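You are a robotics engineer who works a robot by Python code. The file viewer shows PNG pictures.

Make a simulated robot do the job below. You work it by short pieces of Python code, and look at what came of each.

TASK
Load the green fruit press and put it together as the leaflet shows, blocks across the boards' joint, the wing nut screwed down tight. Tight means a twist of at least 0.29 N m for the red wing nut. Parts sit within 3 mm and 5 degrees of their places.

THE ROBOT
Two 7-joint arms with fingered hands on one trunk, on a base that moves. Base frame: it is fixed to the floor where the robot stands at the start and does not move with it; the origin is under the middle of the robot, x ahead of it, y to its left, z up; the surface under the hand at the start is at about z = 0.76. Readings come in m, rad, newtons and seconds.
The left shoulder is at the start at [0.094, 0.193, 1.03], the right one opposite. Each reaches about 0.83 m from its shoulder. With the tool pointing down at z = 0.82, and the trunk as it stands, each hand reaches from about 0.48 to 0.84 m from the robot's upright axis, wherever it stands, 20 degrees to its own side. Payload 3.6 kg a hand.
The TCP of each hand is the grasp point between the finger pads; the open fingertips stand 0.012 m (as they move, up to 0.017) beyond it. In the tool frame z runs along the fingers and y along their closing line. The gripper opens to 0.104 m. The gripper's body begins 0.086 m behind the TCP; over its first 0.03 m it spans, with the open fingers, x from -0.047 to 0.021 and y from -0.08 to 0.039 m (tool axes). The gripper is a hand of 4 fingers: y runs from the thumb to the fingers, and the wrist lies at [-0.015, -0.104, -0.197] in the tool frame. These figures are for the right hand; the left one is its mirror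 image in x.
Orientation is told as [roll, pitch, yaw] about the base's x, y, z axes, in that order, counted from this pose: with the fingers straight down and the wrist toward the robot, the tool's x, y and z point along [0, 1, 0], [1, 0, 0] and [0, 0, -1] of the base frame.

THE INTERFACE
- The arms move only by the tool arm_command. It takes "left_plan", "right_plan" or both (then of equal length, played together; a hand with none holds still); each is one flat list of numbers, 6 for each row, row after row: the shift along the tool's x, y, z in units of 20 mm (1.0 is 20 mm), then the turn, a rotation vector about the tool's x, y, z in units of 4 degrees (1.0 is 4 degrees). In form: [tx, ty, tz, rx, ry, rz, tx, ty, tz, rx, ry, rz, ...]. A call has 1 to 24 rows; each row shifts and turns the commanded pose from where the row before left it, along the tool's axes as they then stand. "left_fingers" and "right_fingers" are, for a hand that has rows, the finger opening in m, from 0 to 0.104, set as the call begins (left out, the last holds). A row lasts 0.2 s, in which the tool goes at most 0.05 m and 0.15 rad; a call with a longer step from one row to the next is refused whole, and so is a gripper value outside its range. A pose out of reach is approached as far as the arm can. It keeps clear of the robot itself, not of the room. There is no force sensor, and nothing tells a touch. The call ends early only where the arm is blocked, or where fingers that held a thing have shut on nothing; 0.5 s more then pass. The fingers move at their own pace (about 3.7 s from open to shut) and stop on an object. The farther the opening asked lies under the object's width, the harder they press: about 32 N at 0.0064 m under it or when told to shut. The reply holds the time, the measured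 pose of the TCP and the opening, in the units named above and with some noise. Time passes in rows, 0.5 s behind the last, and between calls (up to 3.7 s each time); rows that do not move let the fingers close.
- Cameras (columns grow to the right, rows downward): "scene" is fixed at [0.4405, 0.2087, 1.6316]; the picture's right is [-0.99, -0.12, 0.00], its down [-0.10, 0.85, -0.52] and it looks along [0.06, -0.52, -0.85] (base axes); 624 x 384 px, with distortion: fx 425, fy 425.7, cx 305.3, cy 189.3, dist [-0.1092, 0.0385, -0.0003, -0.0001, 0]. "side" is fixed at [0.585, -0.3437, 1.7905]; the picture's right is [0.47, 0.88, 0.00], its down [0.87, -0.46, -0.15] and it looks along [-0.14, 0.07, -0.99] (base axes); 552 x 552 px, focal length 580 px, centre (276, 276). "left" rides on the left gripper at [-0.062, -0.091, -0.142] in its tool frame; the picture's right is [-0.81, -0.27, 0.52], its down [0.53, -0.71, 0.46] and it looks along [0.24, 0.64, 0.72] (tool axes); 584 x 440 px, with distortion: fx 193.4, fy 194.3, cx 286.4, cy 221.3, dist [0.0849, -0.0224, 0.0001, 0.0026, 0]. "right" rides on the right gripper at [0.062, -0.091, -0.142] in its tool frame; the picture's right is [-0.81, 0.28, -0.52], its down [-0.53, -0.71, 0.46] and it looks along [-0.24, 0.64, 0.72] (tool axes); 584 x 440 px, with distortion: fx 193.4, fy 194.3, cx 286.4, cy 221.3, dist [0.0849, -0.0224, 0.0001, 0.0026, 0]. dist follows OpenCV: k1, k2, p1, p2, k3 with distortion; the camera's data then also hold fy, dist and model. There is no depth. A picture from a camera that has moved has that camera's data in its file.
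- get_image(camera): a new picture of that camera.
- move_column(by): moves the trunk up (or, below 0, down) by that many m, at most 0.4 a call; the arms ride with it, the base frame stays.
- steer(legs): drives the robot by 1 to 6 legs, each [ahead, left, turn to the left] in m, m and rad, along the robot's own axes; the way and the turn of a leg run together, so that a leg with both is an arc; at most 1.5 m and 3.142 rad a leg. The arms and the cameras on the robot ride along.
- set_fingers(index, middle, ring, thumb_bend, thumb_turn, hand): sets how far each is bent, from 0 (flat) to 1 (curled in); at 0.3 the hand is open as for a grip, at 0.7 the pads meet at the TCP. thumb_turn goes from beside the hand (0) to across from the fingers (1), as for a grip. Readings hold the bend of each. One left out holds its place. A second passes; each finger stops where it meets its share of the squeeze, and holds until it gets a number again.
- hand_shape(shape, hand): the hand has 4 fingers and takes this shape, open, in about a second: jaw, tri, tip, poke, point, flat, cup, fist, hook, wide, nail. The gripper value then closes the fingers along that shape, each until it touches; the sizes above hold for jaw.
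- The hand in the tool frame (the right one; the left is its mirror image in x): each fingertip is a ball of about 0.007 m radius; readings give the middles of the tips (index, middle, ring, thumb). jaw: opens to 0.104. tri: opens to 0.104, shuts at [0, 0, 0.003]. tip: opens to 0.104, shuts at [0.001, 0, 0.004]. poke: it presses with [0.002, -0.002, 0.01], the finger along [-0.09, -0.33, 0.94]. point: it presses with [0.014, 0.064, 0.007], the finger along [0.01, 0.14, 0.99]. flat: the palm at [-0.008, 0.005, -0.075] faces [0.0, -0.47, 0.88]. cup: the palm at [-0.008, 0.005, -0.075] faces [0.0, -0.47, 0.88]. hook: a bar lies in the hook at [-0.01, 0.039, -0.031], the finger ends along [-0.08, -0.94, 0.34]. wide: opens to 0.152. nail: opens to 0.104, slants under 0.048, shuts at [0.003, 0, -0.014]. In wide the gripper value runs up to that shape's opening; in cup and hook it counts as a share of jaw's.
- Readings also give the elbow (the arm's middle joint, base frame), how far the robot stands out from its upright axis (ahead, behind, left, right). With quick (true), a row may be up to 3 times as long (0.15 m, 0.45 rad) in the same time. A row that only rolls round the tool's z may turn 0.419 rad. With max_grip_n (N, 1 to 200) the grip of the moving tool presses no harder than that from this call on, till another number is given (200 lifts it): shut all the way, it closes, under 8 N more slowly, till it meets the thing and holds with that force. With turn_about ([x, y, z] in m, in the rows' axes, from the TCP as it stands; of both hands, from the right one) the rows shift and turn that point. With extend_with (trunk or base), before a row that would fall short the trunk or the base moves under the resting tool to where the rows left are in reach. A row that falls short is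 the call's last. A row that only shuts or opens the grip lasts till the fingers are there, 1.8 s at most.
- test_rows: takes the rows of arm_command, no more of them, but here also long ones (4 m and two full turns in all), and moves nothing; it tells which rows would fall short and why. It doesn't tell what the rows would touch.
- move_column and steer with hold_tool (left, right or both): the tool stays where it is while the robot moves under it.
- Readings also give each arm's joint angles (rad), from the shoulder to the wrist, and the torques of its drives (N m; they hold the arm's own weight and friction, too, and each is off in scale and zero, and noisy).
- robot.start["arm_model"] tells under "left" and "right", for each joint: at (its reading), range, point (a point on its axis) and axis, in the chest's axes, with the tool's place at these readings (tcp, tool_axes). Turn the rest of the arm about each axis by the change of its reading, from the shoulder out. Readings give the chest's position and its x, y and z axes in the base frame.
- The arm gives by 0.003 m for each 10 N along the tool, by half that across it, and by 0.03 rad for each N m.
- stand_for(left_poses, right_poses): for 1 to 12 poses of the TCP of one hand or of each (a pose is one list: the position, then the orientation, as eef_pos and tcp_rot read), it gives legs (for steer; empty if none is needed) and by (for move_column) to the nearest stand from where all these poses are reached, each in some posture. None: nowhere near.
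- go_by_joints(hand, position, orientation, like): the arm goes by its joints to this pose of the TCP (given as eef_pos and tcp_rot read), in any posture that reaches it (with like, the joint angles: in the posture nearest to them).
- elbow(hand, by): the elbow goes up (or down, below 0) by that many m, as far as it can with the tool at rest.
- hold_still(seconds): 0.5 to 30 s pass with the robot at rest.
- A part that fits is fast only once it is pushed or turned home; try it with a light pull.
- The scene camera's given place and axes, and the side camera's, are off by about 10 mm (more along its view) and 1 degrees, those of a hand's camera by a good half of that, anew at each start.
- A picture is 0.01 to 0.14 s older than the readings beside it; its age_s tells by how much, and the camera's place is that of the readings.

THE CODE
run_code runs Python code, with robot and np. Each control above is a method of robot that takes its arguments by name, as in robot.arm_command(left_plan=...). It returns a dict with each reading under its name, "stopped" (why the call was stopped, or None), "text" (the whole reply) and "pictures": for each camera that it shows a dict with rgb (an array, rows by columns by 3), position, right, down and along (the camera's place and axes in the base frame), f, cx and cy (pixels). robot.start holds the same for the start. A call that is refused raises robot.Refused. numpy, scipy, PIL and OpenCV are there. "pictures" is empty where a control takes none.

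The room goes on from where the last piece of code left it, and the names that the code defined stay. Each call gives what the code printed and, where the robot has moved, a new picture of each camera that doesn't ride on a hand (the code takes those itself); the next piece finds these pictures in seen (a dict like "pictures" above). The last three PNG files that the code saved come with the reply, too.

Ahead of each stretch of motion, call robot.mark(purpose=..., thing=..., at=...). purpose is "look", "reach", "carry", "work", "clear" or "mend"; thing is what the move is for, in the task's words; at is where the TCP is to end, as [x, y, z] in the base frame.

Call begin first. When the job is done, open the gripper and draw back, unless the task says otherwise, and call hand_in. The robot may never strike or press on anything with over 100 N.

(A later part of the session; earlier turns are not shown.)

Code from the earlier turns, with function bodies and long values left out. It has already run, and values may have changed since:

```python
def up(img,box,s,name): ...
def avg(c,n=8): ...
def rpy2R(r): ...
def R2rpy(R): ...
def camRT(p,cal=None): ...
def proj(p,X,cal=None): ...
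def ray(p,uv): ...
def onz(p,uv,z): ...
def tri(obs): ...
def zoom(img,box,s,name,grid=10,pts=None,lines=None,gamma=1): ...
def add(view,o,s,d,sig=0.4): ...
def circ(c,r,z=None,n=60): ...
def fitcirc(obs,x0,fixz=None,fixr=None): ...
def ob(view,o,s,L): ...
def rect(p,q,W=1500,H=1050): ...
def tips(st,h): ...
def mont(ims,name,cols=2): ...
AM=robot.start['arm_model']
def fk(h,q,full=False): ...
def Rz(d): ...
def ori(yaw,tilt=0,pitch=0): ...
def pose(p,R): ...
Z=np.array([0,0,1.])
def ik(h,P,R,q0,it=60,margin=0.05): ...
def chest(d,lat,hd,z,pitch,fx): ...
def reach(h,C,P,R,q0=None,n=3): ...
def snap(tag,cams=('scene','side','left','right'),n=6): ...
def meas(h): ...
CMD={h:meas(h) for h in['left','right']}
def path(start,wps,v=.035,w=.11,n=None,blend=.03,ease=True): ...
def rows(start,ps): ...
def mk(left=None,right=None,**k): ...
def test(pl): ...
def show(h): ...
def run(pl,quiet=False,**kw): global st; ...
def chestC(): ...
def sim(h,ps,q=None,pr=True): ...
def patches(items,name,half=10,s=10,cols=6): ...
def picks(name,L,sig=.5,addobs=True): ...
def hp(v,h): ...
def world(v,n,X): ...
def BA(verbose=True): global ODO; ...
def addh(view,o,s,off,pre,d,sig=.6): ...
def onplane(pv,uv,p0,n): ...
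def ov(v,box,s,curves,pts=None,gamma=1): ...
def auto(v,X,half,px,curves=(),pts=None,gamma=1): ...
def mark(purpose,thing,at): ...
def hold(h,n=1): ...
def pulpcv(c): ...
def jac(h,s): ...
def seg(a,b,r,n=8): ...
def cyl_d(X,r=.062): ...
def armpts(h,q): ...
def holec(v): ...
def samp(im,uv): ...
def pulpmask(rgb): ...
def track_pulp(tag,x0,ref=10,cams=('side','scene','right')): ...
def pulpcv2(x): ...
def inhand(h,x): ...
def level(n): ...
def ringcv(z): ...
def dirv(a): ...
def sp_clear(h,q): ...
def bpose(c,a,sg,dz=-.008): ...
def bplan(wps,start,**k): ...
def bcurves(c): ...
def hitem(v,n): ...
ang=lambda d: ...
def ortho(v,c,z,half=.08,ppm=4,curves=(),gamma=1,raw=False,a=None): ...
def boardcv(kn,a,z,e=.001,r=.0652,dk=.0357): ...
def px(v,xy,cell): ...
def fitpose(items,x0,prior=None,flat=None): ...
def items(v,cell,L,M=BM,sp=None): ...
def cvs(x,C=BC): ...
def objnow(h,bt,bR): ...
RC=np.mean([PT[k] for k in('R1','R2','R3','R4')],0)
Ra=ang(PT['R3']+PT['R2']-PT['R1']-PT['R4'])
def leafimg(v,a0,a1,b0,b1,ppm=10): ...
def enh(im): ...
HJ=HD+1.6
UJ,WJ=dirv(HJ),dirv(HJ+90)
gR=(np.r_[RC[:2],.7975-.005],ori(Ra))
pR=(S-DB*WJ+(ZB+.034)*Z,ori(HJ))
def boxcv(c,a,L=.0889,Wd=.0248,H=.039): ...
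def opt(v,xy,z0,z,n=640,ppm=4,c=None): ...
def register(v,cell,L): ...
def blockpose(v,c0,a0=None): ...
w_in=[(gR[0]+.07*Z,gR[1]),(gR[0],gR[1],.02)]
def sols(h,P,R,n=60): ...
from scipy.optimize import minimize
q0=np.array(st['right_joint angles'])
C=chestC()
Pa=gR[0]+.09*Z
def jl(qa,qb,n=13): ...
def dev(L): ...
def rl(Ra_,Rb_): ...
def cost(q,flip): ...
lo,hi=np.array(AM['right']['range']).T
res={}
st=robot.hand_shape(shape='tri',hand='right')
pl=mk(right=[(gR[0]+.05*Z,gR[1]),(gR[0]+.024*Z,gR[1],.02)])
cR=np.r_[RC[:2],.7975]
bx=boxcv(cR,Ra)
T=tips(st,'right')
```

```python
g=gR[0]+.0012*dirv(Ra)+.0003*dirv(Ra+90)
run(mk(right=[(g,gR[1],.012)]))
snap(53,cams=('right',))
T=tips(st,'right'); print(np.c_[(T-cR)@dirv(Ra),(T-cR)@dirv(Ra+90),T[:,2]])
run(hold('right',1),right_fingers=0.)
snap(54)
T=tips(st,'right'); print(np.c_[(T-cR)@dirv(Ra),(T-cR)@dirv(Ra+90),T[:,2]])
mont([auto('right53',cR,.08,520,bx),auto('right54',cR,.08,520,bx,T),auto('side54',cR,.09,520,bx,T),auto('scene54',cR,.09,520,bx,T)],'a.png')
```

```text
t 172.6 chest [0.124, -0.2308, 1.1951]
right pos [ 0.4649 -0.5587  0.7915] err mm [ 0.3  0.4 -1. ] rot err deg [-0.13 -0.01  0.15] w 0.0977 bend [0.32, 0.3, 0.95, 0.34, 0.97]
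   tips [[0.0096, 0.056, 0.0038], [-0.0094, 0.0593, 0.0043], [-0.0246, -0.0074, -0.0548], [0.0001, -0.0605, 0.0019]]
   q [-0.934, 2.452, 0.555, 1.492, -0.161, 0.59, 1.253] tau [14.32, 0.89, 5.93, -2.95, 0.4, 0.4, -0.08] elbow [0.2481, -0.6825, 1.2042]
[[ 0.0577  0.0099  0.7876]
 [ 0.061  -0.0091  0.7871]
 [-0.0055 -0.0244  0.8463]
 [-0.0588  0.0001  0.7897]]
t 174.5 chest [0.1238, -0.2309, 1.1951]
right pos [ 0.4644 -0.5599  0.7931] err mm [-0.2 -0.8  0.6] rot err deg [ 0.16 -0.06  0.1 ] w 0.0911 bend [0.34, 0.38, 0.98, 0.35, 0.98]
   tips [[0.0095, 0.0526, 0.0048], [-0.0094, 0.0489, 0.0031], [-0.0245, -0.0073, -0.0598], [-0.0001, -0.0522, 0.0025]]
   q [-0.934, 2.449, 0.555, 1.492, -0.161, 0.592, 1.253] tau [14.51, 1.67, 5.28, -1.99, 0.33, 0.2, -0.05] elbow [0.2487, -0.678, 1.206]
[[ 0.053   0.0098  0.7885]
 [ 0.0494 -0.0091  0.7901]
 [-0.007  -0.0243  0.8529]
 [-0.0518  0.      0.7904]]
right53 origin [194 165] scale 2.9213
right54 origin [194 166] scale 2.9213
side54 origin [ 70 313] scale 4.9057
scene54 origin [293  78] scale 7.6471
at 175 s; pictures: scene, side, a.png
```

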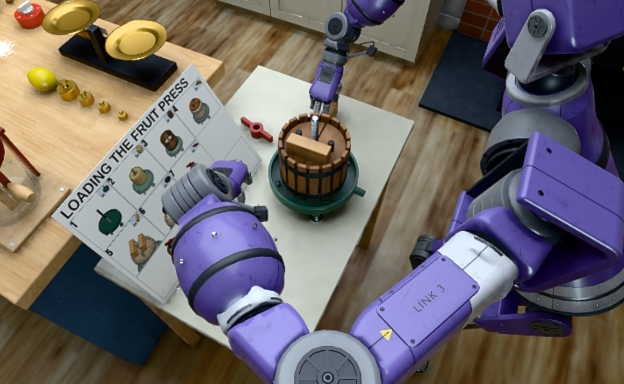

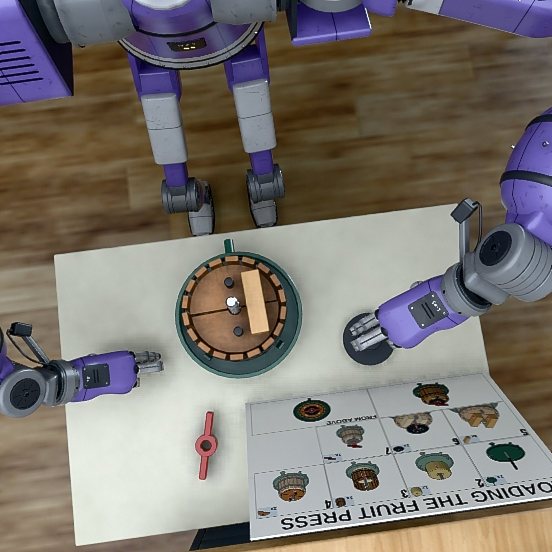

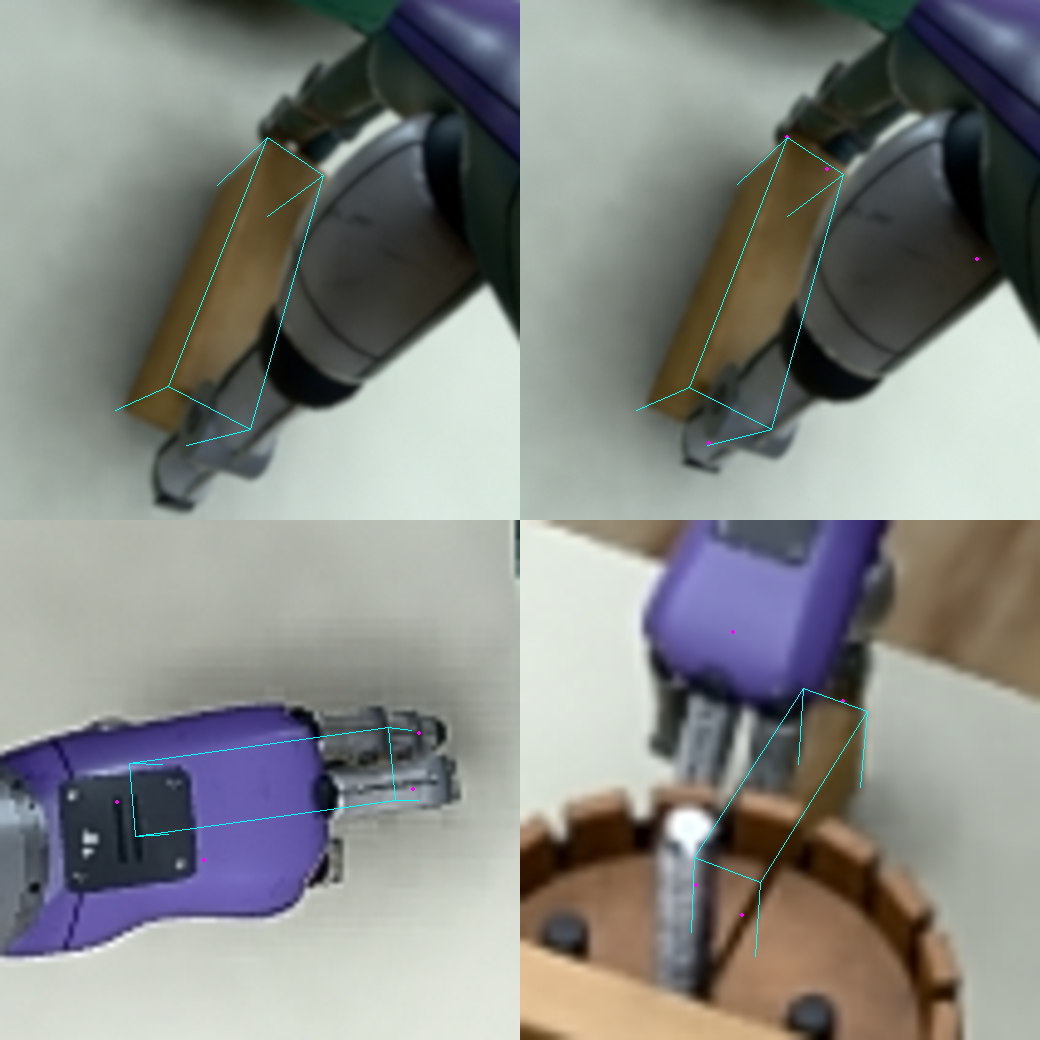

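```python
btR,bRR=inhand('right',np.r_[cR,0,0,np.radians(Ra)]); print(btR)
mark('carry','block',pR[0])
pl=mk(right=[(g+.04*Z,gR[1],.02),(np.array([.455,-.59,1.03]),ori(36))],v=.03); r=test(pl)
if 'every row' in r['text']:
    run(pl)
    snap(55,cams=('right',))
    x=objnow('right',btR,bRR)
    mont([auto('right54',cR,.08,520,bx),auto('right55',x[:3],.08,520,boxcv(x[:3],np.degrees(x[5])))],'a.png')
    qs=np.array(st['right_joint angles']); C=chestC()
    for ze,dw in ((1.02,.075),(1.01,.075)):
      Pe=np.r_[(pR[0]-dw*WJ)[:2],ze]
      for seed in ([1.5,.5,-1.2,2.3,.6,-1.9,1.4],[1.9,.53,-1.55,2.3,.8,-1.7,1.7],[2.25,.49,-1.89,2.3,.92,-1.45,1.89]):
        qe,e=ik('right',C[1].T@(Pe-C[0]),C[1].T@pR[1],seed)
        L=jl(qs,qe,21); P=np.array([x[0] for x in L])
        print('   ',ze,qe.round(2),round(e,4),np.round(dev(L),3),'x',P[:,0].min().round(2),P[:,0].max().round(2),'y',P[:,1].min().round(2),P[:,1].max().round(2),'zmax',P[:,2].max().round(2),'tilt',np.degrees(np.arccos(-max(x[1][2,2] for x in L))).round())
```

```text
[-0.0002 -0.0004 -0.0044]
11 rows: every row is in reach
right fingertips at the last pose, as now bent (base frame): [[0.492, -0.552, 1.025], [0.5, -0.568, 1.026], [0.464, -0.614, 1.09], [0.413, -0.62, 1.027]]
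t 177.2 chest [0.1253, -0.2323, 1.1947]
right pos [ 0.4544 -0.591   1.0299] err mm [-0.6 -1.  -0.1] rot err deg [-0.13  0.19 -0.02] w 0.091 bend [0.34, 0.38, 1.0, 0.35, 0.98]
   tips [[0.0095, 0.0526, 0.0048], [-0.0094, 0.0489, 0.0031], [-0.0247, -0.0045, -0.0654], [-0.0001, -0.0522, 0.0025]]
   q [-0.017, 2.41, 0.145, 1.927, -0.206, 0.494, 2.023] tau [12.26, 7.88, 6.13, -4.59, 0.3, -0.4, -0.12] elbow [0.1333, -0.6601, 1.3775]
object off U,W [  55.4 -237.6] z 1.0343 yaw-HD 55.6
right54 origin [194 166] scale 2.9213
right55 origin [194 165] scale 2.9545
    1.02 [ 1.6   0.69 -0.97  2.41  0.87 -1.93  1.3 ] 0.0 [0.169 0.013 1.007] x 0.45 0.5 y -0.75 -0.45 zmax 1.1 tilt 40.0
    1.02 [ 2.02  0.81 -1.42  2.41  1.01 -1.65  1.51] 0.0 [0.161 0.001 1.019] x 0.45 0.51 y -0.74 -0.45 zmax 1.11 tilt 41.0
    1.02 [ 2.42  0.8  -1.85  2.41  1.09 -1.39  1.65] 0.0 [0.151 0.    1.02 ] x 0.45 0.52 y -0.73 -0.44 zmax 1.1 tilt 47.0
    1.01 [ 1.58  0.7  -0.99  2.41  0.84 -1.91  1.3 ] 0.0 [0.165 0.012 0.998] x 0.45 0.5 y -0.74 -0.45 zmax 1.1 tilt 39.0
    1.01 [ 2.    0.82 -1.44  2.41  0.98 -1.64  1.51] 0.0 [0.158 0.001 1.009] x 0.45 0.51 y -0.74 -0.45 zmax 1.1 tilt 41.0
    1.01 [ 2.4   0.79 -1.87  2.41  1.06 -1.39  1.67] 0.0 [0.148 0.    1.01 ] x 0.45 0.52 y -0.72 -0.44 zmax 1.1 tilt 46.0
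at 177 s; pictures: scene, side, a.png
```

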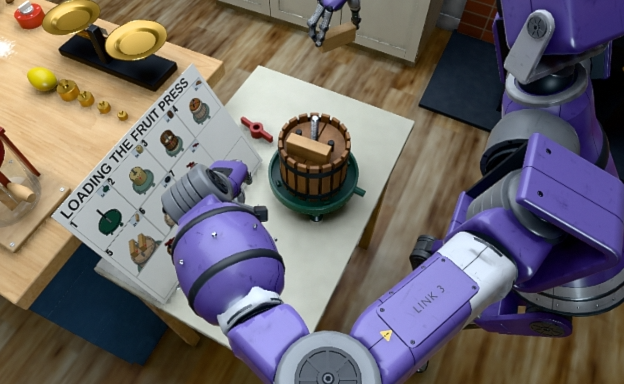

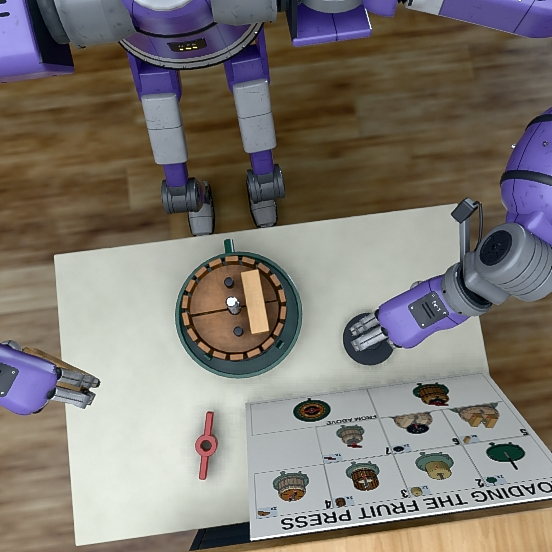

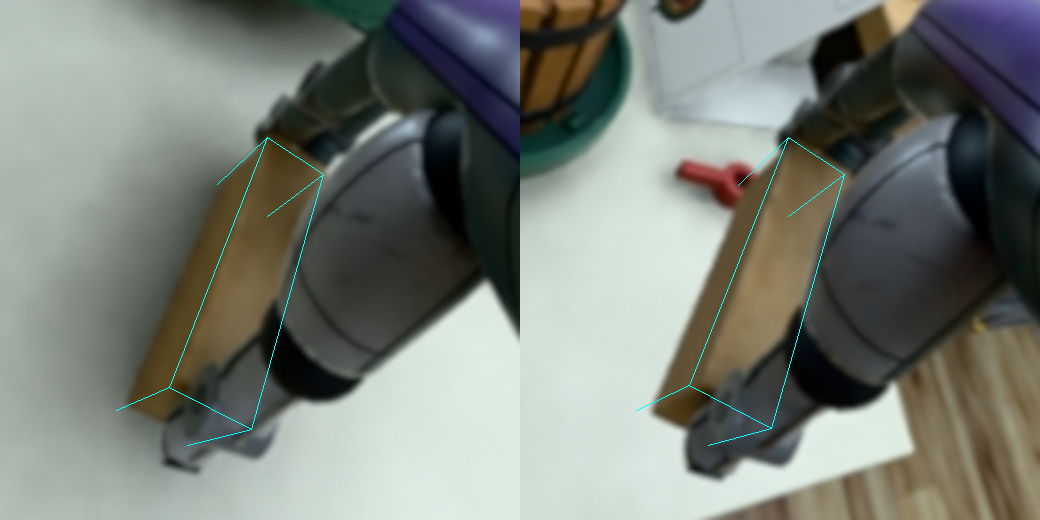

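```python
Pe=np.r_[(pR[0]-.075*WJ)[:2],1.02]
try:
    st=robot.go_by_joints(hand='right',position=Pe.tolist(),orientation=[float(x) for x in R2rpy(pR[1])],like=[2.2,.82,-1.62,2.41,1.05,-1.53,1.58])
    print(st['stopped'],st['t']); CMD['right']=(Pe,pR[1]); show('right'); show('left'); print(st['chest position'])
    snap(56)
    x=objnow('right',btR,bRR); bb=boxcv(x[:3],np.degrees(x[5]))
    mont([auto(v+'56',x[:3],.08,520,bb) for v in ('right','left','side','scene')],'a.png')
except robot.Refused as e: print('refused',e)
```

```text
refused it found no way there; nothing moved
at 177 s; pictures: scene, side
```

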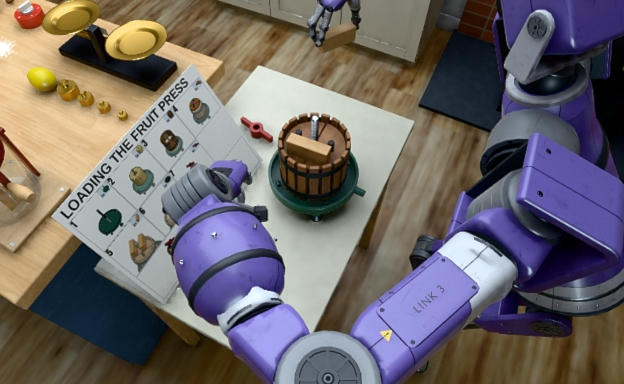

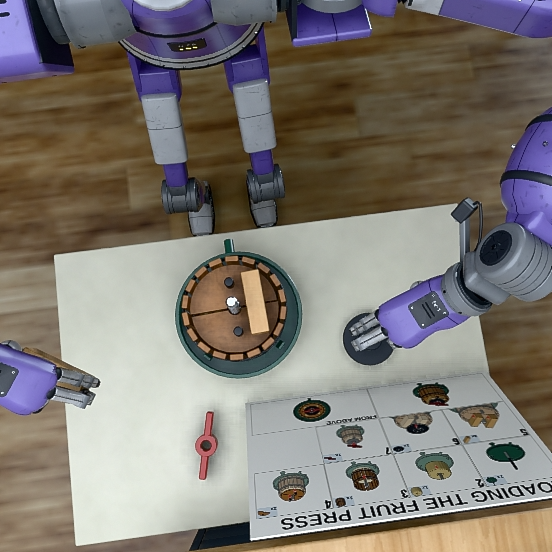

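```python
qs=np.array(st['right_joint angles']); C=chestC(); cands=[]
for x_,y_ in ((.47,-.45),(.50,-.45),(.53,-.45),(.50,-.48),(.47,-.48)):
  for z_ in (1.0,1.03):
    for yw in (HJ,5,30):
        Pe=np.array([x_,y_,z_]); Re=ori(yw)
        qo,eo=ik('right',C[1].T@(Pe-C[0]),C[1].T@Re,[-.3,2.5,.8,2.2,1.,-1.,1.8],margin=0)
        qe,e=ik('right',C[1].T@(Pe-C[0]),C[1].T@Re,[2.1,.8,-1.55,2.2,1.3,-1.5,1.2])
        L=jl(qs,qe,15); tl=np.degrees(np.arccos(-max(x[1][2,2] for x in L)))
        print(Pe,round(yw),qe.round(2),round(e,4),np.round(dev(L),3),round(tl),'old branch err',round(eo,3),qo[:3].round(2))
        cands.append((Pe,yw,qe,e,dev(L),tl,eo))
```

```text
[ 0.47 -0.45  1.  ] -18 [ 2.09  0.79 -1.59  2.34  0.97 -1.53  1.53] 0.0 [0.162 0.    1.   ] 41 old branch err 0.0 [-0.39  2.57  0.83]
[ 0.47 -0.45  1.  ] 5 [ 2.04  0.92 -1.53  2.31  1.05 -1.24  1.04] 0.0 [0.158 0.    1.   ] 38 old branch err 0.0 [-0.33  2.47  0.72]
[ 0.47 -0.45  1.  ] 30 [ 2.02  0.99 -1.51  2.2   1.35 -1.01  0.41] 0.0 [0.168 0.    1.   ] 37 old branch err 0.0 [-0.2   2.56  0.47]
[ 0.47 -0.45  1.03] -18 [ 2.15  0.79 -1.54  2.33  1.07 -1.56  1.51] 0.0 [0.172 0.    1.03 ] 43 old branch err 0.0 [-0.29  2.56  0.84]
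[ 0.47 -0.45  1.03] 5 [ 2.1   0.92 -1.49  2.3   1.15 -1.28  1.02] 0.0 [0.168 0.    1.03 ] 40 old branch err 0.0 [-0.24  2.46  0.73]
[ 0.47 -0.45  1.03] 30 [ 2.07  0.98 -1.46  2.19  1.43 -1.07  0.4 ] 0.0 [0.179 0.    1.03 ] 38 old branch err 0.0 [-0.15  2.5   0.54]
[ 0.5  -0.45  1.  ] -18 [ 2.09  0.73 -1.59  2.22  0.97 -1.5   1.48] 0.0 [0.176 0.002 0.998] 41 old branch err 0.0 [-0.49  2.57  0.92]
[ 0.5  -0.45  1.  ] 5 [ 2.04  0.86 -1.53  2.2   1.06 -1.22  1.  ] 0.0 [0.171 0.    1.   ] 38 old branch err 0.0 [-0.36  2.53  0.73]
[ 0.5  -0.45  1.  ] 30 [ 2.01  0.91 -1.5   2.08  1.37 -1.01  0.36] 0.0 [0.183 0.    1.   ] 37 old branch err 0.0 [-0.3   2.55  0.58]
[ 0.5  -0.45  1.03] -18 [ 2.15  0.73 -1.54  2.21  1.06 -1.53  1.45] 0.0 [0.185 0.002 1.028] 43 old branch err 0.0 [-0.39  2.57  0.92]
[ 0.5  -0.45  1.03] 5 [ 2.09  0.85 -1.49  2.19  1.15 -1.26  0.97] 0.0 [0.181 0.    1.03 ] 40 old branch err 0.0 [-0.28  2.53  0.74]
[ 0.5  -0.45  1.03] 30 [ 2.06  0.9  -1.46  2.07  1.44 -1.06  0.35] 0.0 [0.193 0.    1.03 ] 39 old branch err 0.0 [-0.25  2.52  0.63]
[ 0.53 -0.45  1.  ] -18 [ 2.08  0.68 -1.58  2.1   0.97 -1.46  1.43] 0.0 [0.19  0.006 0.994] 41 old branch err 0.0 [-0.61  2.57  1.04]
[ 0.53 -0.45  1.  ] 5 [ 2.03  0.79 -1.53  2.08  1.08 -1.2   0.95] 0.0 [0.185 0.    1.   ] 39 old branch err 0.0 [-0.43  2.57  0.79]
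[ 0.53 -0.45  1.  ] 30 [ 2.01  0.83 -1.5   1.96  1.39 -1.    0.31] 0.0 [0.199 0.003 0.997] 38 old branch err 0.0 [-0.41  2.55  0.7 ]
[ 0.53 -0.45  1.03] -18 [ 2.14  0.68 -1.54  2.09  1.05 -1.49  1.4 ] 0.0005 [0.198 0.008 1.022] 43 old branch err 0.0 [-0.52  2.57  1.04]
[ 0.53 -0.45  1.03] 5 [ 2.09  0.78 -1.49  2.07  1.16 -1.24  0.92] 0.0 [0.194 0.002 1.029] 41 old branch err 0.0 [-0.35  2.57  0.79]
[ 0.53 -0.45  1.03] 30 [ 2.06  0.83 -1.46  1.95  1.45 -1.06  0.3 ] 0.0 [0.209 0.007 1.023] 39 old branch err 0.0 [-0.36  2.53  0.73]
[ 0.5  -0.48  1.  ] -18 [ 2.08  0.82 -1.58  2.21  0.97 -1.44  1.4 ] 0.0 [0.182 0.002 0.998] 40 old branch err 0.0 [-0.39  2.54  0.78]
[ 0.5  -0.48  1.  ] 5 [ 2.03  0.93 -1.53  2.17  1.1  -1.17  0.9 ] 0.0 [0.179 0.    1.   ] 38 old branch err 0.0 [-0.33  2.48  0.66]
[ 0.5  -0.48  1.  ] 30 [ 2.01  0.97 -1.5   2.05  1.44 -0.99  0.24] 0.0 [0.197 0.001 0.999] 37 old branch err 0.0 [-0.31  2.47  0.57]
[ 0.5  -0.48  1.03] -18 [ 2.14  0.82 -1.53  2.2   1.06 -1.48  1.37] 0.0004 [0.191 0.003 1.027] 42 old branch err 0.0 [-0.31  2.53  0.79]
[ 0.5  -0.48  1.03] 5 [ 2.09  0.93 -1.48  2.16  1.19 -1.22  0.87] 0.0 [0.19 0.   1.03] 39 old branch err 0.0 [-0.25  2.47  0.67]
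[ 0.5  -0.48  1.03] 30 [ 2.06  0.97 -1.46  2.04  1.5  -1.05  0.24] 0.0 [0.207 0.003 1.027] 38 old branch err 0.0 [-0.26  2.44  0.62]
[ 0.47 -0.48  1.  ] -18 [ 2.08  0.89 -1.58  2.33  0.97 -1.47  1.44] 0.0 [0.169 0.    1.   ] 40 old branch err 0.0 [-0.35  2.49  0.76]
[ 0.47 -0.48  1.  ] 5 [ 2.04  1.01 -1.53  2.29  1.09 -1.19  0.94] 0.0 [0.166 0.    1.   ] 37 old branch err 0.0 [-0.29  2.4   0.64]
[ 0.47 -0.48  1.  ] 30 [ 2.02  1.05 -1.51  2.16  1.42 -0.99  0.28] 0.0 [0.182 0.    1.   ] 36 old branch err 0.0 [-0.2   2.46  0.46]
[ 0.47 -0.48  1.03] -18 [ 2.14  0.88 -1.53  2.31  1.07 -1.51  1.41] 0.0004 [0.178 0.001 1.03 ] 41 old branch err 0.0 [-0.27  2.47  0.78]
[ 0.47 -0.48  1.03] 5 [ 2.1   1.   -1.48  2.28  1.19 -1.23  0.91] 0.0 [0.177 0.    1.03 ] 39 old branch err 0.0 [-0.2   2.39  0.66]
[ 0.47 -0.48  1.03] 30 [ 2.06  1.05 -1.46  2.15  1.49 -1.05  0.27] 0.0 [0.193 0.    1.03 ] 38 old branch err 0.0 [-0.17  2.4   0.54]
at 177 s; pictures: none, as the robot has not moved
```

```python
print(st['trunk travel left (down, up)'])
for Pe,yw in ((np.r_[(pR[0]-.075*WJ)[:2],1.02],HJ),(np.array([.47,-.45,1.02]),HJ),(np.array([.47,-.45,1.02]),5),(np.array([.5,-.45,1.01]),HJ),(np.array([.48,-.44,1.01]),HJ),(pR[0],HJ)):
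    pl=mk(right=[(Pe,ori(yw))]); print(Pe,yw); r=robot.test_rows(right_plan=rows(CMD['right'],pl['right'])); print('  ',len(pl['right']),r['text'].split('\n')[0])
print([k for k in r])
```

```text
[-0.418, 0.118]
[ 0.4492 -0.4497  1.02  ] -18.099999999999998
   10 right hand would fall short: row 4, 5, 6, 7, 8, 9, 10 (row 4: joint 2, 7 at its end (1 is at the shoulder); short by 0.008 m and 0.052 rad; another posture of the arm reaches the last pose; with extend_with the robot looks for a place from which the rows are in reach)
[ 0.47 -0.45  1.02] -18.099999999999998
   10 right hand would fall short: row 4, 5, 6, 7, 8, 9, 10 (row 4: joint 2, 7 at its end (1 is at the shoulder); short by 0.009 m and 0.052 rad; another posture of the arm reaches the last pose; with extend_with the robot looks for a place from which the rows are in reach)
[ 0.47 -0.45  1.02] 5
   7 right hand would fall short: row 4, 5, 6, 7 (row 4: joint 2, 7 at its end (1 is at the shoulder); short by 0.02 m and 0.07 rad; another posture of the arm reaches the last pose; with extend_with the robot looks for a place from which the rows are in reach)
[ 0.5  -0.45  1.01] -18.099999999999998
   10 right hand would fall short: row 4, 5, 6, 7, 8, 9, 10 (row 4: joint 2, 7 at its end (1 is at the shoulder); short by 0.01 m and 0.052 rad; another posture of the arm reaches the last pose; with extend_with the robot looks for a place from which the rows are in reach)
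[ 0.48 -0.44  1.01] -18.099999999999998
   10 right hand would fall short: row 4, 5, 6, 7, 8, 9, 10 (row 4: joint 2, 7 at its end (1 is at the shoulder); short by 0.011 m and 0.07 rad; another posture of the arm reaches the last pose; with extend_with the robot looks for a place from which the rows are in reach)
[ 0.4725 -0.3784  0.957 ] -18.099999999999998
   10 right hand would fall short: row 4, 5, 6, 7, 8, 9, 10 (row 4: joint 2, 7 at its end (1 is at the shoulder); short by 0.027 m and 0.122 rad; another posture of the arm reaches the last pose; with extend_with the robot looks for a place from which the rows are in reach)
['stopped', 'text', 'right hand would fall short', 'right fingertips at the last pose, as now bent (base frame)', 'pictures']
at 177 s; pictures: scene, side
```

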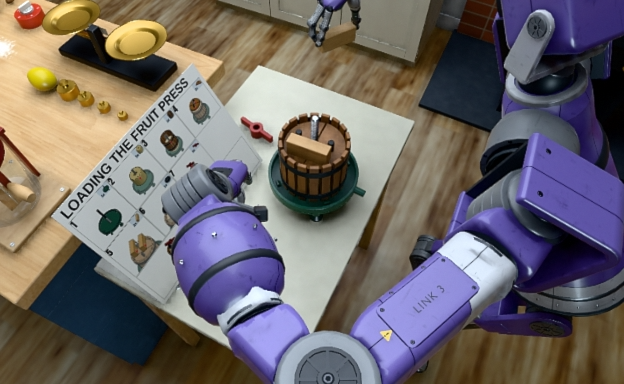

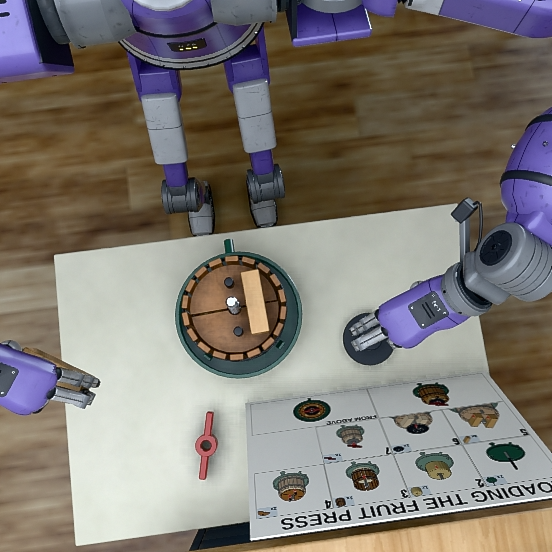

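```python
def dev2(L):
    P=np.array([x[0] for x in L]); s=np.linspace(0,1,len(P))[:,None]
    return np.linalg.norm(P-(P[0]+(P[-1]-P[0])*s),axis=1).max()
for x_,y_,z_ in ((.449,-.45,1.02),(.44,-.48,1.0),(.42,-.50,1.0),(.40,-.53,1.0),(.42,-.55,1.0),(.43,-.47,.995)):
    for yw in (HJ,10,36,60):
        Pe=np.array([x_,y_,z_]); Re=ori(yw); out=[]
        for seed in ([2.3,.8,-1.75,2.2,1.3,-1.3,1.2],[1.5,.8,-1.,2.2,1.1,-1.8,.8],[-.3,2.5,.8,2.2,1.,-1.,1.8]):
            qe,e=ik('right',C[1].T@(Pe-C[0]),C[1].T@Re,seed)
            L=jl(qs,qe,15); tl=np.degrees(np.arccos(-max(x[1][2,2] for x in L)))
            print(Pe,round(yw),qe.round(2),round(e,4),'dev %.3f %.3f tilt %d'%(dev(L)[0],dev2(L),tl))
```

```text
[ 0.449 -0.45   1.02 ] -18 [ 2.34  0.81 -1.77  2.41  1.08 -1.44  1.63] 0.0 dev 0.154 0.201 tilt 45
[ 0.449 -0.45   1.02 ] -18 [ 1.6   0.69 -0.97  2.41  0.87 -1.93  1.3 ] 0.0 dev 0.167 0.226 tilt 40
[ 0.449 -0.45   1.02 ] -18 [-0.31  2.52  0.85  2.41  1.14 -1.05  1.83] 0.0001 dev 0.101 0.109 tilt 20
[ 0.449 -0.45   1.02 ] 10 [ 2.29  0.98 -1.73  2.37  1.18 -1.11  1.  ] 0.0005 dev 0.154 0.204 tilt 39
[ 0.449 -0.45   1.02 ] 10 [ 1.51  0.84 -0.85  2.37  1.06 -1.58  0.76] 0.0 dev 0.160 0.219 tilt 38
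[ 0.449 -0.45   1.02 ] 10 [-0.22  2.41  0.68  2.37  1.17 -0.64  1.25] 0.0004 dev 0.080 0.085 tilt 18
[ 0.449 -0.45   1.02 ] 36 [ 2.27  1.04 -1.72  2.24  1.53 -0.91  0.27] 0.0 dev 0.170 0.223 tilt 37
[ 0.449 -0.45   1.02 ] 36 [ 1.49  0.89 -0.81  2.24  1.36 -1.39  0.21] 0.0001 dev 0.176 0.236 tilt 37
[ 0.449 -0.45   1.02 ] 36 [-0.17  2.42  0.54  2.24  1.88 -0.34  0.14] 0.0 dev 0.084 0.085 tilt 19
[ 0.449 -0.45   1.02 ] 60 [ 2.24  0.99 -1.71  2.06  1.93 -0.94 -0.41] 0.0 dev 0.199 0.256 tilt 36
[ 0.449 -0.45   1.02 ] 60 [ 1.53  0.85 -0.83  2.06  1.63 -1.41 -0.31] 0.0 dev 0.208 0.268 tilt 38
[ 0.449 -0.45   1.02 ] 60 [-0.19  2.52  0.47  2.07 -0.29  0.47  2.  ] 0.0 dev 0.006 0.006 tilt 0
[ 0.44 -0.48  1.  ] -18 [ 2.3   0.93 -1.81  2.44  1.   -1.39  1.56] 0.0 dev 0.153 0.193 tilt 41
[ 0.44 -0.48  1.  ] -18 [ 1.51  0.83 -0.94  2.44  0.84 -1.82  1.23] 0.0 dev 0.160 0.210 tilt 38
[ 0.44 -0.48  1.  ] -18 [-0.31  2.43  0.74  2.44  1.03 -1.01  1.8 ] 0.0002 dev 0.096 0.099 tilt 18
[ 0.44 -0.48  1.  ] 10 [ 2.26  1.09 -1.77  2.38  1.15 -1.05  0.9 ] 0.0 dev 0.156 0.199 tilt 36
[ 0.44 -0.48  1.  ] 10 [ 1.43  0.97 -0.83  2.38  1.07 -1.46  0.68] 0.0 dev 0.154 0.205 tilt 36
[ 0.44 -0.48  1.  ] 10 [-0.21  2.32  0.57  2.38  1.1  -0.6   1.19] 0.0 dev 0.076 0.077 tilt 17
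[ 0.44 -0.48  1.  ] 36 [ 2.25  1.13 -1.77  2.23  1.54 -0.87  0.15] 0.0 dev 0.175 0.221 tilt 35
[ 0.44 -0.48  1.  ] 36 [ 1.42  1.01 -0.8   2.23  1.39 -1.3   0.1 ] 0.0003 dev 0.174 0.226 tilt 36
[ 0.44 -0.48  1.  ] 36 [-0.18  2.34  0.47  2.23  1.89 -0.33  0.01] 0.0001 dev 0.081 0.082 tilt 19
[ 0.44 -0.48  1.  ] 60 [ 2.22  1.07 -1.75  2.05  1.95 -0.93 -0.53] 0.0001 dev 0.207 0.256 tilt 35
[ 0.44 -0.48  1.  ] 60 [ 1.47  0.95 -0.82  2.05  1.67 -1.36 -0.42] 0.0001 dev 0.211 0.263 tilt 38
[ 0.44 -0.48  1.  ] 60 [-0.17  2.52  0.34  2.05 -0.12  0.47  1.75] 0.0001 dev 0.004 0.004 tilt 0
[ 0.42 -0.5   1.  ] -18 [ 2.31  1.04 -1.81  2.46  1.03 -1.37  1.47] 0.0057 dev 0.157 0.190 tilt 39
[ 0.42 -0.5   1.  ] -18 [ 1.48  0.93 -0.89  2.46  0.9  -1.78  1.19] 0.0057 dev 0.158 0.200 tilt 37
[ 0.42 -0.5   1.  ] -18 [-0.27  2.32  0.69  2.46  1.05 -1.01  1.7 ] 0.0057 dev 0.100 0.100 tilt 19
[ 0.42 -0.5   1.  ] 10 [ 2.27  1.21 -1.78  2.42  1.18 -1.03  0.82] 0.0001 dev 0.159 0.196 tilt 35
[ 0.42 -0.5   1.  ] 10 [ 1.38  1.09 -0.78  2.42  1.12 -1.39  0.65] 0.0 dev 0.147 0.192 tilt 35
[ 0.42 -0.5   1.  ] 10 [-0.13  2.22  0.48  2.42  1.13 -0.6   1.08] 0.0 dev 0.076 0.077 tilt 18
[ 0.42 -0.5   1.  ] 36 [ 2.26  1.23 -1.78  2.26  1.59 -0.88  0.06] 0.0001 dev 0.181 0.220 tilt 35
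[ 0.42 -0.5   1.  ] 36 [ 1.38  1.12 -0.77  2.26  1.46 -1.25  0.04] 0.0 dev 0.169 0.215 tilt 35
[ 0.42 -0.5   1.  ] 36 [-0.    2.52  0.16  2.26 -0.18  0.15  2.11] 0.0002 dev 0.005 0.005 tilt 0
[ 0.42 -0.5   1.  ] 60 [ 2.23  1.16 -1.76  2.09  1.98 -0.96 -0.59] 0.0002 dev 0.215 0.254 tilt 35
[ 0.42 -0.5   1.  ] 60 [ 1.43  1.05 -0.79  2.09  1.73 -1.34 -0.48] 0.0002 dev 0.208 0.252 tilt 37
[ 0.42 -0.5   1.  ] 60 [-0.09  2.52  0.21  2.09  0.02  0.5   1.57] 0.0004 dev 0.003 0.003 tilt 0
[ 0.4  -0.53  1.  ] -18 [ 2.33  1.19 -1.82  2.46  1.07 -1.32  1.32] 0.0122 dev 0.169 0.193 tilt 37
[ 0.4  -0.53  1.  ] -18 [ 1.44  1.09 -0.83  2.46  0.99 -1.66  1.12] 0.0122 dev 0.160 0.191 tilt 36
[ 0.4  -0.53  1.  ] -18 [-0.19  2.17  0.59  2.46  1.09 -0.98  1.52] 0.0122 dev 0.090 0.099 tilt 20
[ 0.4  -0.53  1.  ] 10 [ 2.29  1.35 -1.8   2.43  1.24 -1.01  0.67] 0.0002 dev 0.173 0.199 tilt 34
[ 0.4  -0.53  1.  ] 10 [ 1.32  1.26 -0.73  2.43  1.21 -1.27  0.57] 0.0002 dev 0.142 0.178 tilt 34
[ 0.4  -0.53  1.  ] 10 [ 0.01  2.09  0.34  2.43  1.22 -0.6   0.87] 0.0001 dev 0.065 0.078 tilt 19
[ 0.4  -0.53  1.  ] 36 [ 2.28  1.35 -1.79  2.26  1.67 -0.9  -0.08] 0.0002 dev 0.200 0.226 tilt 34
[ 0.4  -0.53  1.  ] 36 [ 1.33  1.26 -0.73  2.26  1.56 -1.17 -0.07] 0.0 dev 0.169 0.206 tilt 35
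[ 0.4  -0.53  1.  ] 36 [ 0.08  2.52 -0.01  2.26  0.22  0.22  1.63] 0.0002 dev 0.008 0.008 tilt 1
[ 0.4  -0.53  1.  ] 60 [ 2.25  1.27 -1.77  2.09  2.02 -1.01 -0.7 ] 0.0005 dev 0.233 0.259 tilt 36
[ 0.4  -0.53  1.  ] 60 [ 1.39  1.17 -0.76  2.09  1.81 -1.32 -0.58] 0.0 dev 0.212 0.246 tilt 37
[ 0.4  -0.53  1.  ] 60 [-0.02  2.52  0.06  2.09  0.13  0.56  1.39] 0.0 dev 0.002 0.002 tilt 1
[ 0.42 -0.55  1.  ] -18 [ 2.31  1.21 -1.82  2.43  1.02 -1.28  1.29] 0.0 dev 0.174 0.194 tilt 36
[ 0.42 -0.55  1.  ] -18 [ 1.4   1.11 -0.81  2.43  0.94 -1.6   1.07] 0.0 dev 0.163 0.189 tilt 36
[ 0.42 -0.55  1.  ] -18 [-0.18  2.16  0.56  2.43  1.02 -0.95  1.51] 0.0 dev 0.084 0.094 tilt 20
[ 0.42 -0.55  1.  ] 10 [ 2.28  1.33 -1.8   2.32  1.29 -0.97  0.58] 0.0003 dev 0.189 0.208 tilt 34
[ 0.42 -0.55  1.  ] 10 [ 1.34  1.23 -0.74  2.32  1.23 -1.25  0.48] 0.0002 dev 0.164 0.191 tilt 35
[ 0.42 -0.55  1.  ] 10 [-0.01  2.15  0.3   2.32  1.31 -0.5   0.77] 0.0004 dev 0.062 0.076 tilt 19
[ 0.42 -0.55  1.  ] 36 [ 2.27  1.31 -1.79  2.15  1.73 -0.9  -0.18] 0.0 dev 0.218 0.237 tilt 35
[ 0.42 -0.55  1.  ] 36 [ 1.36  1.22 -0.74  2.15  1.58 -1.2  -0.15] 0.0 dev 0.196 0.222 tilt 36
[ 0.42 -0.55  1.  ] 36 [0.03 2.52 0.01 2.15 0.2  0.29 1.64] 0.0002 dev 0.006 0.006 tilt 1
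[ 0.42 -0.55  1.  ] 60 [ 2.23  1.23 -1.77  1.97  2.07 -1.04 -0.78] 0.0 dev 0.254 0.272 tilt 36
[ 0.42 -0.55  1.  ] 60 [ 1.42  1.12 -0.78  1.97  1.81 -1.36 -0.65] 0.0 dev 0.241 0.264 tilt 39
[ 0.42 -0.55  1.  ] 60 [-0.08  2.52  0.08  1.97  0.12  0.63  1.39] 0.0 dev 0.002 0.003 tilt 1
[ 0.43  -0.47   0.995] -18 [ 2.29  0.91 -1.82  2.46  1.   -1.41  1.6 ] 0.003 dev 0.146 0.191 tilt 41
[ 0.43  -0.47   0.995] -18 [ 1.5   0.81 -0.96  2.46  0.83 -1.85  1.27] 0.003 dev 0.154 0.208 tilt 37
[ 0.43  -0.47   0.995] -18 [-0.33  2.45  0.76  2.46  1.03 -1.03  1.85] 0.003 dev 0.098 0.100 tilt 18
[ 0.43  -0.47   0.995] 10 [ 2.25  1.09 -1.78  2.42  1.1  -1.06  0.96] 0.0 dev 0.147 0.193 tilt 36
[ 0.43  -0.47   0.995] 10 [ 1.41  0.97 -0.84  2.42  1.04 -1.47  0.73] 0.0 dev 0.143 0.199 tilt 36
[ 0.43  -0.47   0.995] 10 [-0.24  2.31  0.6   2.42  1.03 -0.64  1.27] 0.0004 dev 0.076 0.077 tilt 16
[ 0.43  -0.47   0.995] 36 [ 2.24  1.13 -1.78  2.28  1.49 -0.86  0.21] 0.0 dev 0.165 0.215 tilt 35
[ 0.43  -0.47   0.995] 36 [ 1.41  1.01 -0.81  2.28  1.36 -1.29  0.14] 0.0002 dev 0.161 0.218 tilt 35
[ 0.43  -0.47   0.995] 36 [-0.14  2.39  0.41  2.28  1.81 -0.25  0.12] 0.0001 dev 0.074 0.075 tilt 17
[ 0.43  -0.47   0.995] 60 [ 2.22  1.08 -1.76  2.11  1.91 -0.91 -0.48] 0.0001 dev 0.195 0.248 tilt 35
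[ 0.43  -0.47   0.995] 60 [ 1.45  0.96 -0.83  2.11  1.65 -1.34 -0.38] 0.0001 dev 0.197 0.254 tilt 37
[ 0.43  -0.47   0.995] 60 [-0.17  2.52  0.33  2.11 -0.13  0.42  1.76] 0.0001 dev 0.005 0.005 tilt 0
at 177 s; pictures: none, as the robot has not moved
```

```python
opts=[]
for Pe,yw in ((np.array([.445,-.465,1.0]),HJ),(np.array([.44,-.47,1.0]),-8),(np.array([.435,-.48,1.0]),0)):
    for s in np.linspace(0,1,6):
        seed=np.array([2.0,.85,-1.45,2.4,1.,-1.6,1.5])*(1-s)+s*np.array([2.85,.6,-2.35,2.4,1.1,-.95,1.8])
        qe,e=ik('right',C[1].T@(Pe-C[0]),C[1].T@ori(yw),seed)
        L=jl(qs,qe,21); tl=np.degrees(np.arccos(-max(x[1][2,2] for x in L)))
        print(Pe,round(yw),qe.round(2),round(e,4),'dev %.3f %.3f tilt %d'%(dev(L)[0],dev2(L),tl))
        if e<1e-3: opts.append((dev2(L),Pe,yw,qe))
opts.sort(key=lambda o:o[0])
for d_,Pe,yw,qe in opts[:6]:
    try:
        st=robot.go_by_joints(hand='right',position=Pe.tolist(),orientation=[float(x) for x in R2rpy(ori(yw))],like=qe.tolist())
        print(d_,Pe,yw,st['stopped'],st['t']); CMD['right']=(Pe,ori(yw)); show('right'); show('left'); print(st['chest position'])
        snap(56)
        x=objnow('right',btR,bRR); bb=boxcv(x[:3],np.degrees(x[5]))
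        mont([auto(v+'56',x[:3],.08,520,bb) for v in ('right','left','side','scene')],'a.png')
        break
    except robot.Refused as e: print('refused',d_,e)
```

```text
[ 0.445 -0.465  1.   ] -18 [ 1.99  0.88 -1.47  2.43  0.95 -1.59  1.49] 0.0005 dev 0.156 0.206 tilt 39
[ 0.445 -0.465  1.   ] -18 [ 2.16  0.88 -1.66  2.43  0.98 -1.49  1.55] 0.0 dev 0.153 0.202 tilt 40
[ 0.445 -0.465  1.   ] -18 [ 2.34  0.86 -1.86  2.43  1.01 -1.38  1.62] 0.0 dev 0.149 0.194 tilt 43
[ 0.445 -0.465  1.   ] -18 [ 2.52  0.81 -2.05  2.43  1.03 -1.27  1.7 ] 0.0 dev 0.142 0.185 tilt 46
[ 0.445 -0.465  1.   ] -18 [ 2.69  0.74 -2.23  2.43  1.04 -1.14  1.78] 0.0 dev 0.134 0.171 tilt 51
[ 0.445 -0.465  1.   ] -18 [ 2.83  0.63 -2.39  2.43  1.04 -1.    1.87] 0.0 dev 0.124 0.159 tilt 56
[ 0.44 -0.47  1.  ] -8 [ 1.98  0.98 -1.46  2.44  0.98 -1.44  1.27] 0.0002 dev 0.151 0.201 tilt 37
[ 0.44 -0.47  1.  ] -8 [ 2.16  0.98 -1.66  2.44  1.   -1.34  1.34] 0.0002 dev 0.150 0.197 tilt 38
[ 0.44 -0.47  1.  ] -8 [ 2.35  0.96 -1.87  2.44  1.02 -1.25  1.4 ] 0.0002 dev 0.147 0.191 tilt 40
[ 0.44 -0.47  1.  ] -8 [ 2.54  0.91 -2.07  2.44  1.02 -1.14  1.47] 0.0002 dev 0.142 0.183 tilt 43
[ 0.44 -0.47  1.  ] -8 [ 2.71  0.83 -2.27  2.44  1.02 -1.01  1.56] 0.0002 dev 0.134 0.170 tilt 47
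[ 0.44 -0.47  1.  ] -8 [ 2.86  0.73 -2.45  2.44  1.   -0.88  1.66] 0.0001 dev 0.124 0.157 tilt 52
[ 0.435 -0.48   1.   ] 0 [ 1.97  1.07 -1.45  2.43  1.04 -1.3   1.07] 0.0 dev 0.152 0.198 tilt 36
[ 0.435 -0.48   1.   ] 0 [ 2.16  1.07 -1.66  2.43  1.05 -1.22  1.12] 0.0 dev 0.151 0.196 tilt 37
[ 0.435 -0.48   1.   ] 0 [ 2.36  1.05 -1.88  2.43  1.06 -1.12  1.18] 0.0 dev 0.150 0.192 tilt 38
[ 0.435 -0.48   1.   ] 0 [ 2.56  1.   -2.11  2.43  1.06 -1.02  1.25] 0.0 dev 0.145 0.183 tilt 41
[ 0.435 -0.48   1.   ] 0 [ 2.75  0.92 -2.32  2.43  1.05 -0.9   1.33] 0.0 dev 0.138 0.171 tilt 45
[ 0.435 -0.48   1.   ] 0 [ 2.9   0.81 -2.52  2.43  1.02 -0.76  1.45] 0.0 dev 0.127 0.157 tilt 49
refused 0.15696976581603314 it found no way there; nothing moved
refused 0.15710180030724027 it found no way there; nothing moved
refused 0.1586794716527064 it found no way there; nothing moved
refused 0.17026440618135982 it found no way there; nothing moved
refused 0.1714321507683276 it found no way there; nothing moved
refused 0.17143798886400258 it found no way there; nothing moved
at 177 s; pictures: scene, side
```

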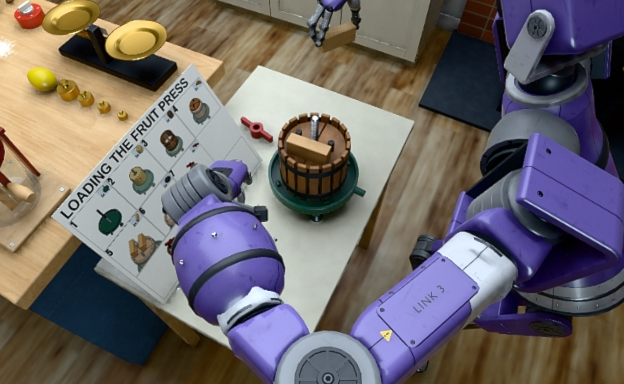

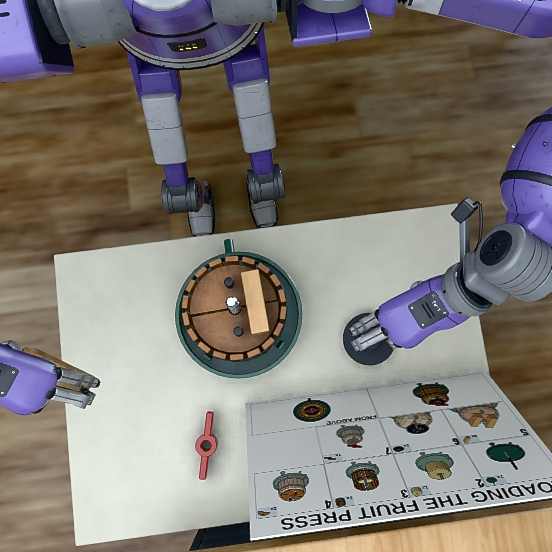

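```python
import re
def tr(wps,h='right',v=.04,w=.13):
    ps=path(CMD[h],wps,v=v,w=w)
    if len(ps)>24: ps=path(CMD[h],wps,v=v,w=w,n=24)
    r=robot.test_rows(**{h+'_plan':rows(CMD[h],ps)}); t=r['text'].split('\n')[0]
    t=t.replace(h+' hand would fall short: ','').replace(' (1 is at the shoulder)','').split('; another')[0]
    return len(ps),t
pre=(pR[0]+.04*Z-.04*WJ,pR[1]); pre2=(pR[0]+.03*Z,pR[1])
for via,yw,ti,pi_ in (((.42,-.58,1.02),0,0,0),((.42,-.58,.99),0,0,0),((.45,-.56,1.02),0,0,0),((.42,-.58,1.02),15,15,0),((.42,-.58,1.02),15,-15,0),((.42,-.58,1.02),25,0,15),((.42,-.58,1.02),25,0,-15),((.38,-.62,1.0),5,0,0),((.40,-.56,1.0),25,0,0),((.45,-.56,1.07),0,0,0)):
    print(via,yw,ti,pi_,tr([(np.array(via),ori(yw,ti,pi_)),(np.array([.455,-.5,1.0]),pR[1]),pre,pre2,pR]))
```

```text
(0.42, -0.58, 1.02) 0 0 0 (13, 'row 5, 6, 7, 8, 9, 10, 11, 12 (row 5: joint 2, 7 at its end; short by 0.005 m and 0.07 rad')
(0.42, -0.58, 0.99) 0 0 0 (13, 'row 5, 6, 7, 8, 9, 10 (row 5: joint 2 at its end; short by 0.01 m and 0.122 rad')
(0.45, -0.56, 1.02) 0 0 0 (13, 'row 5, 6, 7, 8, 9, 10, 11, 12 (row 5: joint 2, 7 at its end; short by 0.009 m and 0.14 rad')
(0.42, -0.58, 1.02) 15 15 0 (14, 'row 6, 7, 8, 9, 10, 11, 12, 13 (row 6: joint 2 at its end; short by 0.003 m and 0.017 rad')
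(0.42, -0.58, 1.02) 15 -15 0 (14, 'row 3, 4, 5, 6, 7, 8, 9, 10, 11, 12, 13 (row 3: joint 2 at its end; short by 0.004 m and 0.052 rad')
(0.42, -0.58, 1.02) 25 0 15 (14, 'row 5, 6, 7, 8, 9, 10, 11, 12, 13 (row 5: joint 2, 7 at its end; short by 0.014 m and 0.122 rad')
(0.42, -0.58, 1.02) 25 0 -15 (14, 'row 13 (row 13: joint 1, 2 at its end; short by 0.019 m and 0.0 rad')
(0.38, -0.62, 1.0) 5 0 0 (13, 'row 12 (row 12: joint 2 at its end; short by 0.019 m and 0.0 rad')
(0.4, -0.56, 1.0) 25 0 0 (13, 'row 12 (row 12: joint 2 at its end; short by 0.02 m and 0.0 rad')
(0.45, -0.56, 1.07) 0 0 0 (13, 'row 5, 6, 7, 8, 9, 10, 11, 12 (row 5: joint 2, 7 at its end; short by 0.009 m and 0.105 rad')
at 177 s; pictures: scene, side
```

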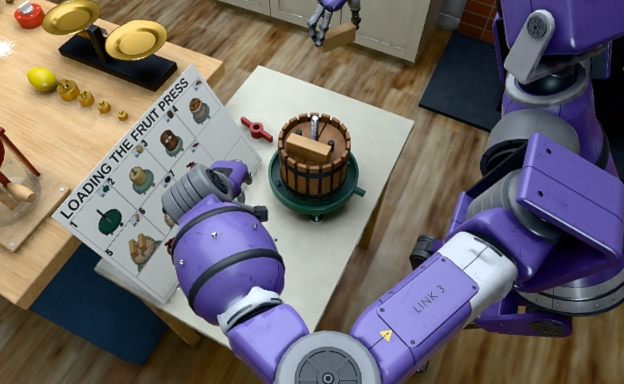

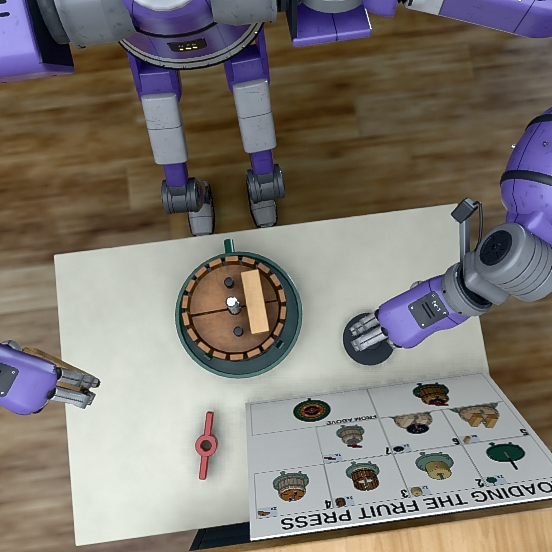

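```python
for vias in ([((.39,-.60,1.0),20),((.38,-.63,.98),-10)],[((.38,-.62,1.0),20),((.37,-.67,.97),-15)],[((.37,-.62,1.0),25),((.36,-.62,.94),10),((.42,-.56,.97),-10)],[((.37,-.62,1.03),25),((.36,-.64,1.06),5),((.42,-.56,1.05),-10)],
             [((.36,-.60,1.0),30),((.35,-.62,.98),20),((.41,-.56,.99),0)],[((.34,-.60,1.0),36),((.41,-.55,.99),15)],[((.33,-.62,.97),36),((.41,-.55,.97),15)],[((.33,-.62,1.03),36),((.41,-.55,1.04),15)],[((.32,-.65,.99),30),((.41,-.55,.99),10)]):
    print(vias,tr([(np.array(p),ori(y)) for p,y in vias]+[(np.array([.455,-.5,1.0]),pR[1]),pre,pre2,pR]))
```

```text
[((0.39, -0.6, 1.0), 20), ((0.38, -0.63, 0.98), -10)] (16, 'row 15 (row 15: joint 1, 2 at its end; short by 0.021 m and 0.0 rad')
[((0.38, -0.62, 1.0), 20), ((0.37, -0.67, 0.97), -15)] (17, 'row 16 (row 16: joint 2 at its end; short by 0.019 m and 0.0 rad')
[((0.37, -0.62, 1.0), 25), ((0.36, -0.62, 0.94), 10), ((0.42, -0.56, 0.97), -10)] (15, 'row 14 (row 14: joint 2 at its end; short by 0.021 m and 0.0 rad')
[((0.37, -0.62, 1.03), 25), ((0.36, -0.64, 1.06), 5), ((0.42, -0.56, 1.05), -10)] (15, 'row 7, 8, 9, 10, 11, 12, 13, 14 (row 7: joint 2, 7 at its end; short by 0.025 m and 0.07 rad')
[((0.36, -0.6, 1.0), 30), ((0.35, -0.62, 0.98), 20), ((0.41, -0.56, 0.99), 0)] (15, 'row 14 (row 14: joint 2 at its end; short by 0.021 m and 0.0 rad')
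[((0.34, -0.6, 1.0), 36), ((0.41, -0.55, 0.99), 15)] (16, 'row 15 (row 15: joint 2 at its end; short by 0.02 m and 0.0 rad')
[((0.33, -0.62, 0.97), 36), ((0.41, -0.55, 0.97), 15)] (17, 'row 16 (row 16: joint 2 at its end; short by 0.021 m and 0.0 rad')
[((0.33, -0.62, 1.03), 36), ((0.41, -0.55, 1.04), 15)] (16, 'row 7, 8, 9, 10, 11, 12, 13, 14, 15 (row 7: joint 2, 7 at its end; short by 0.004 m and 0.017 rad')
[((0.32, -0.65, 0.99), 30), ((0.41, -0.55, 0.99), 10)] (17, 'row 16 (row 16: joint 2 at its end; short by 0.021 m and 0.0 rad')
at 177 s; pictures: scene, side
```

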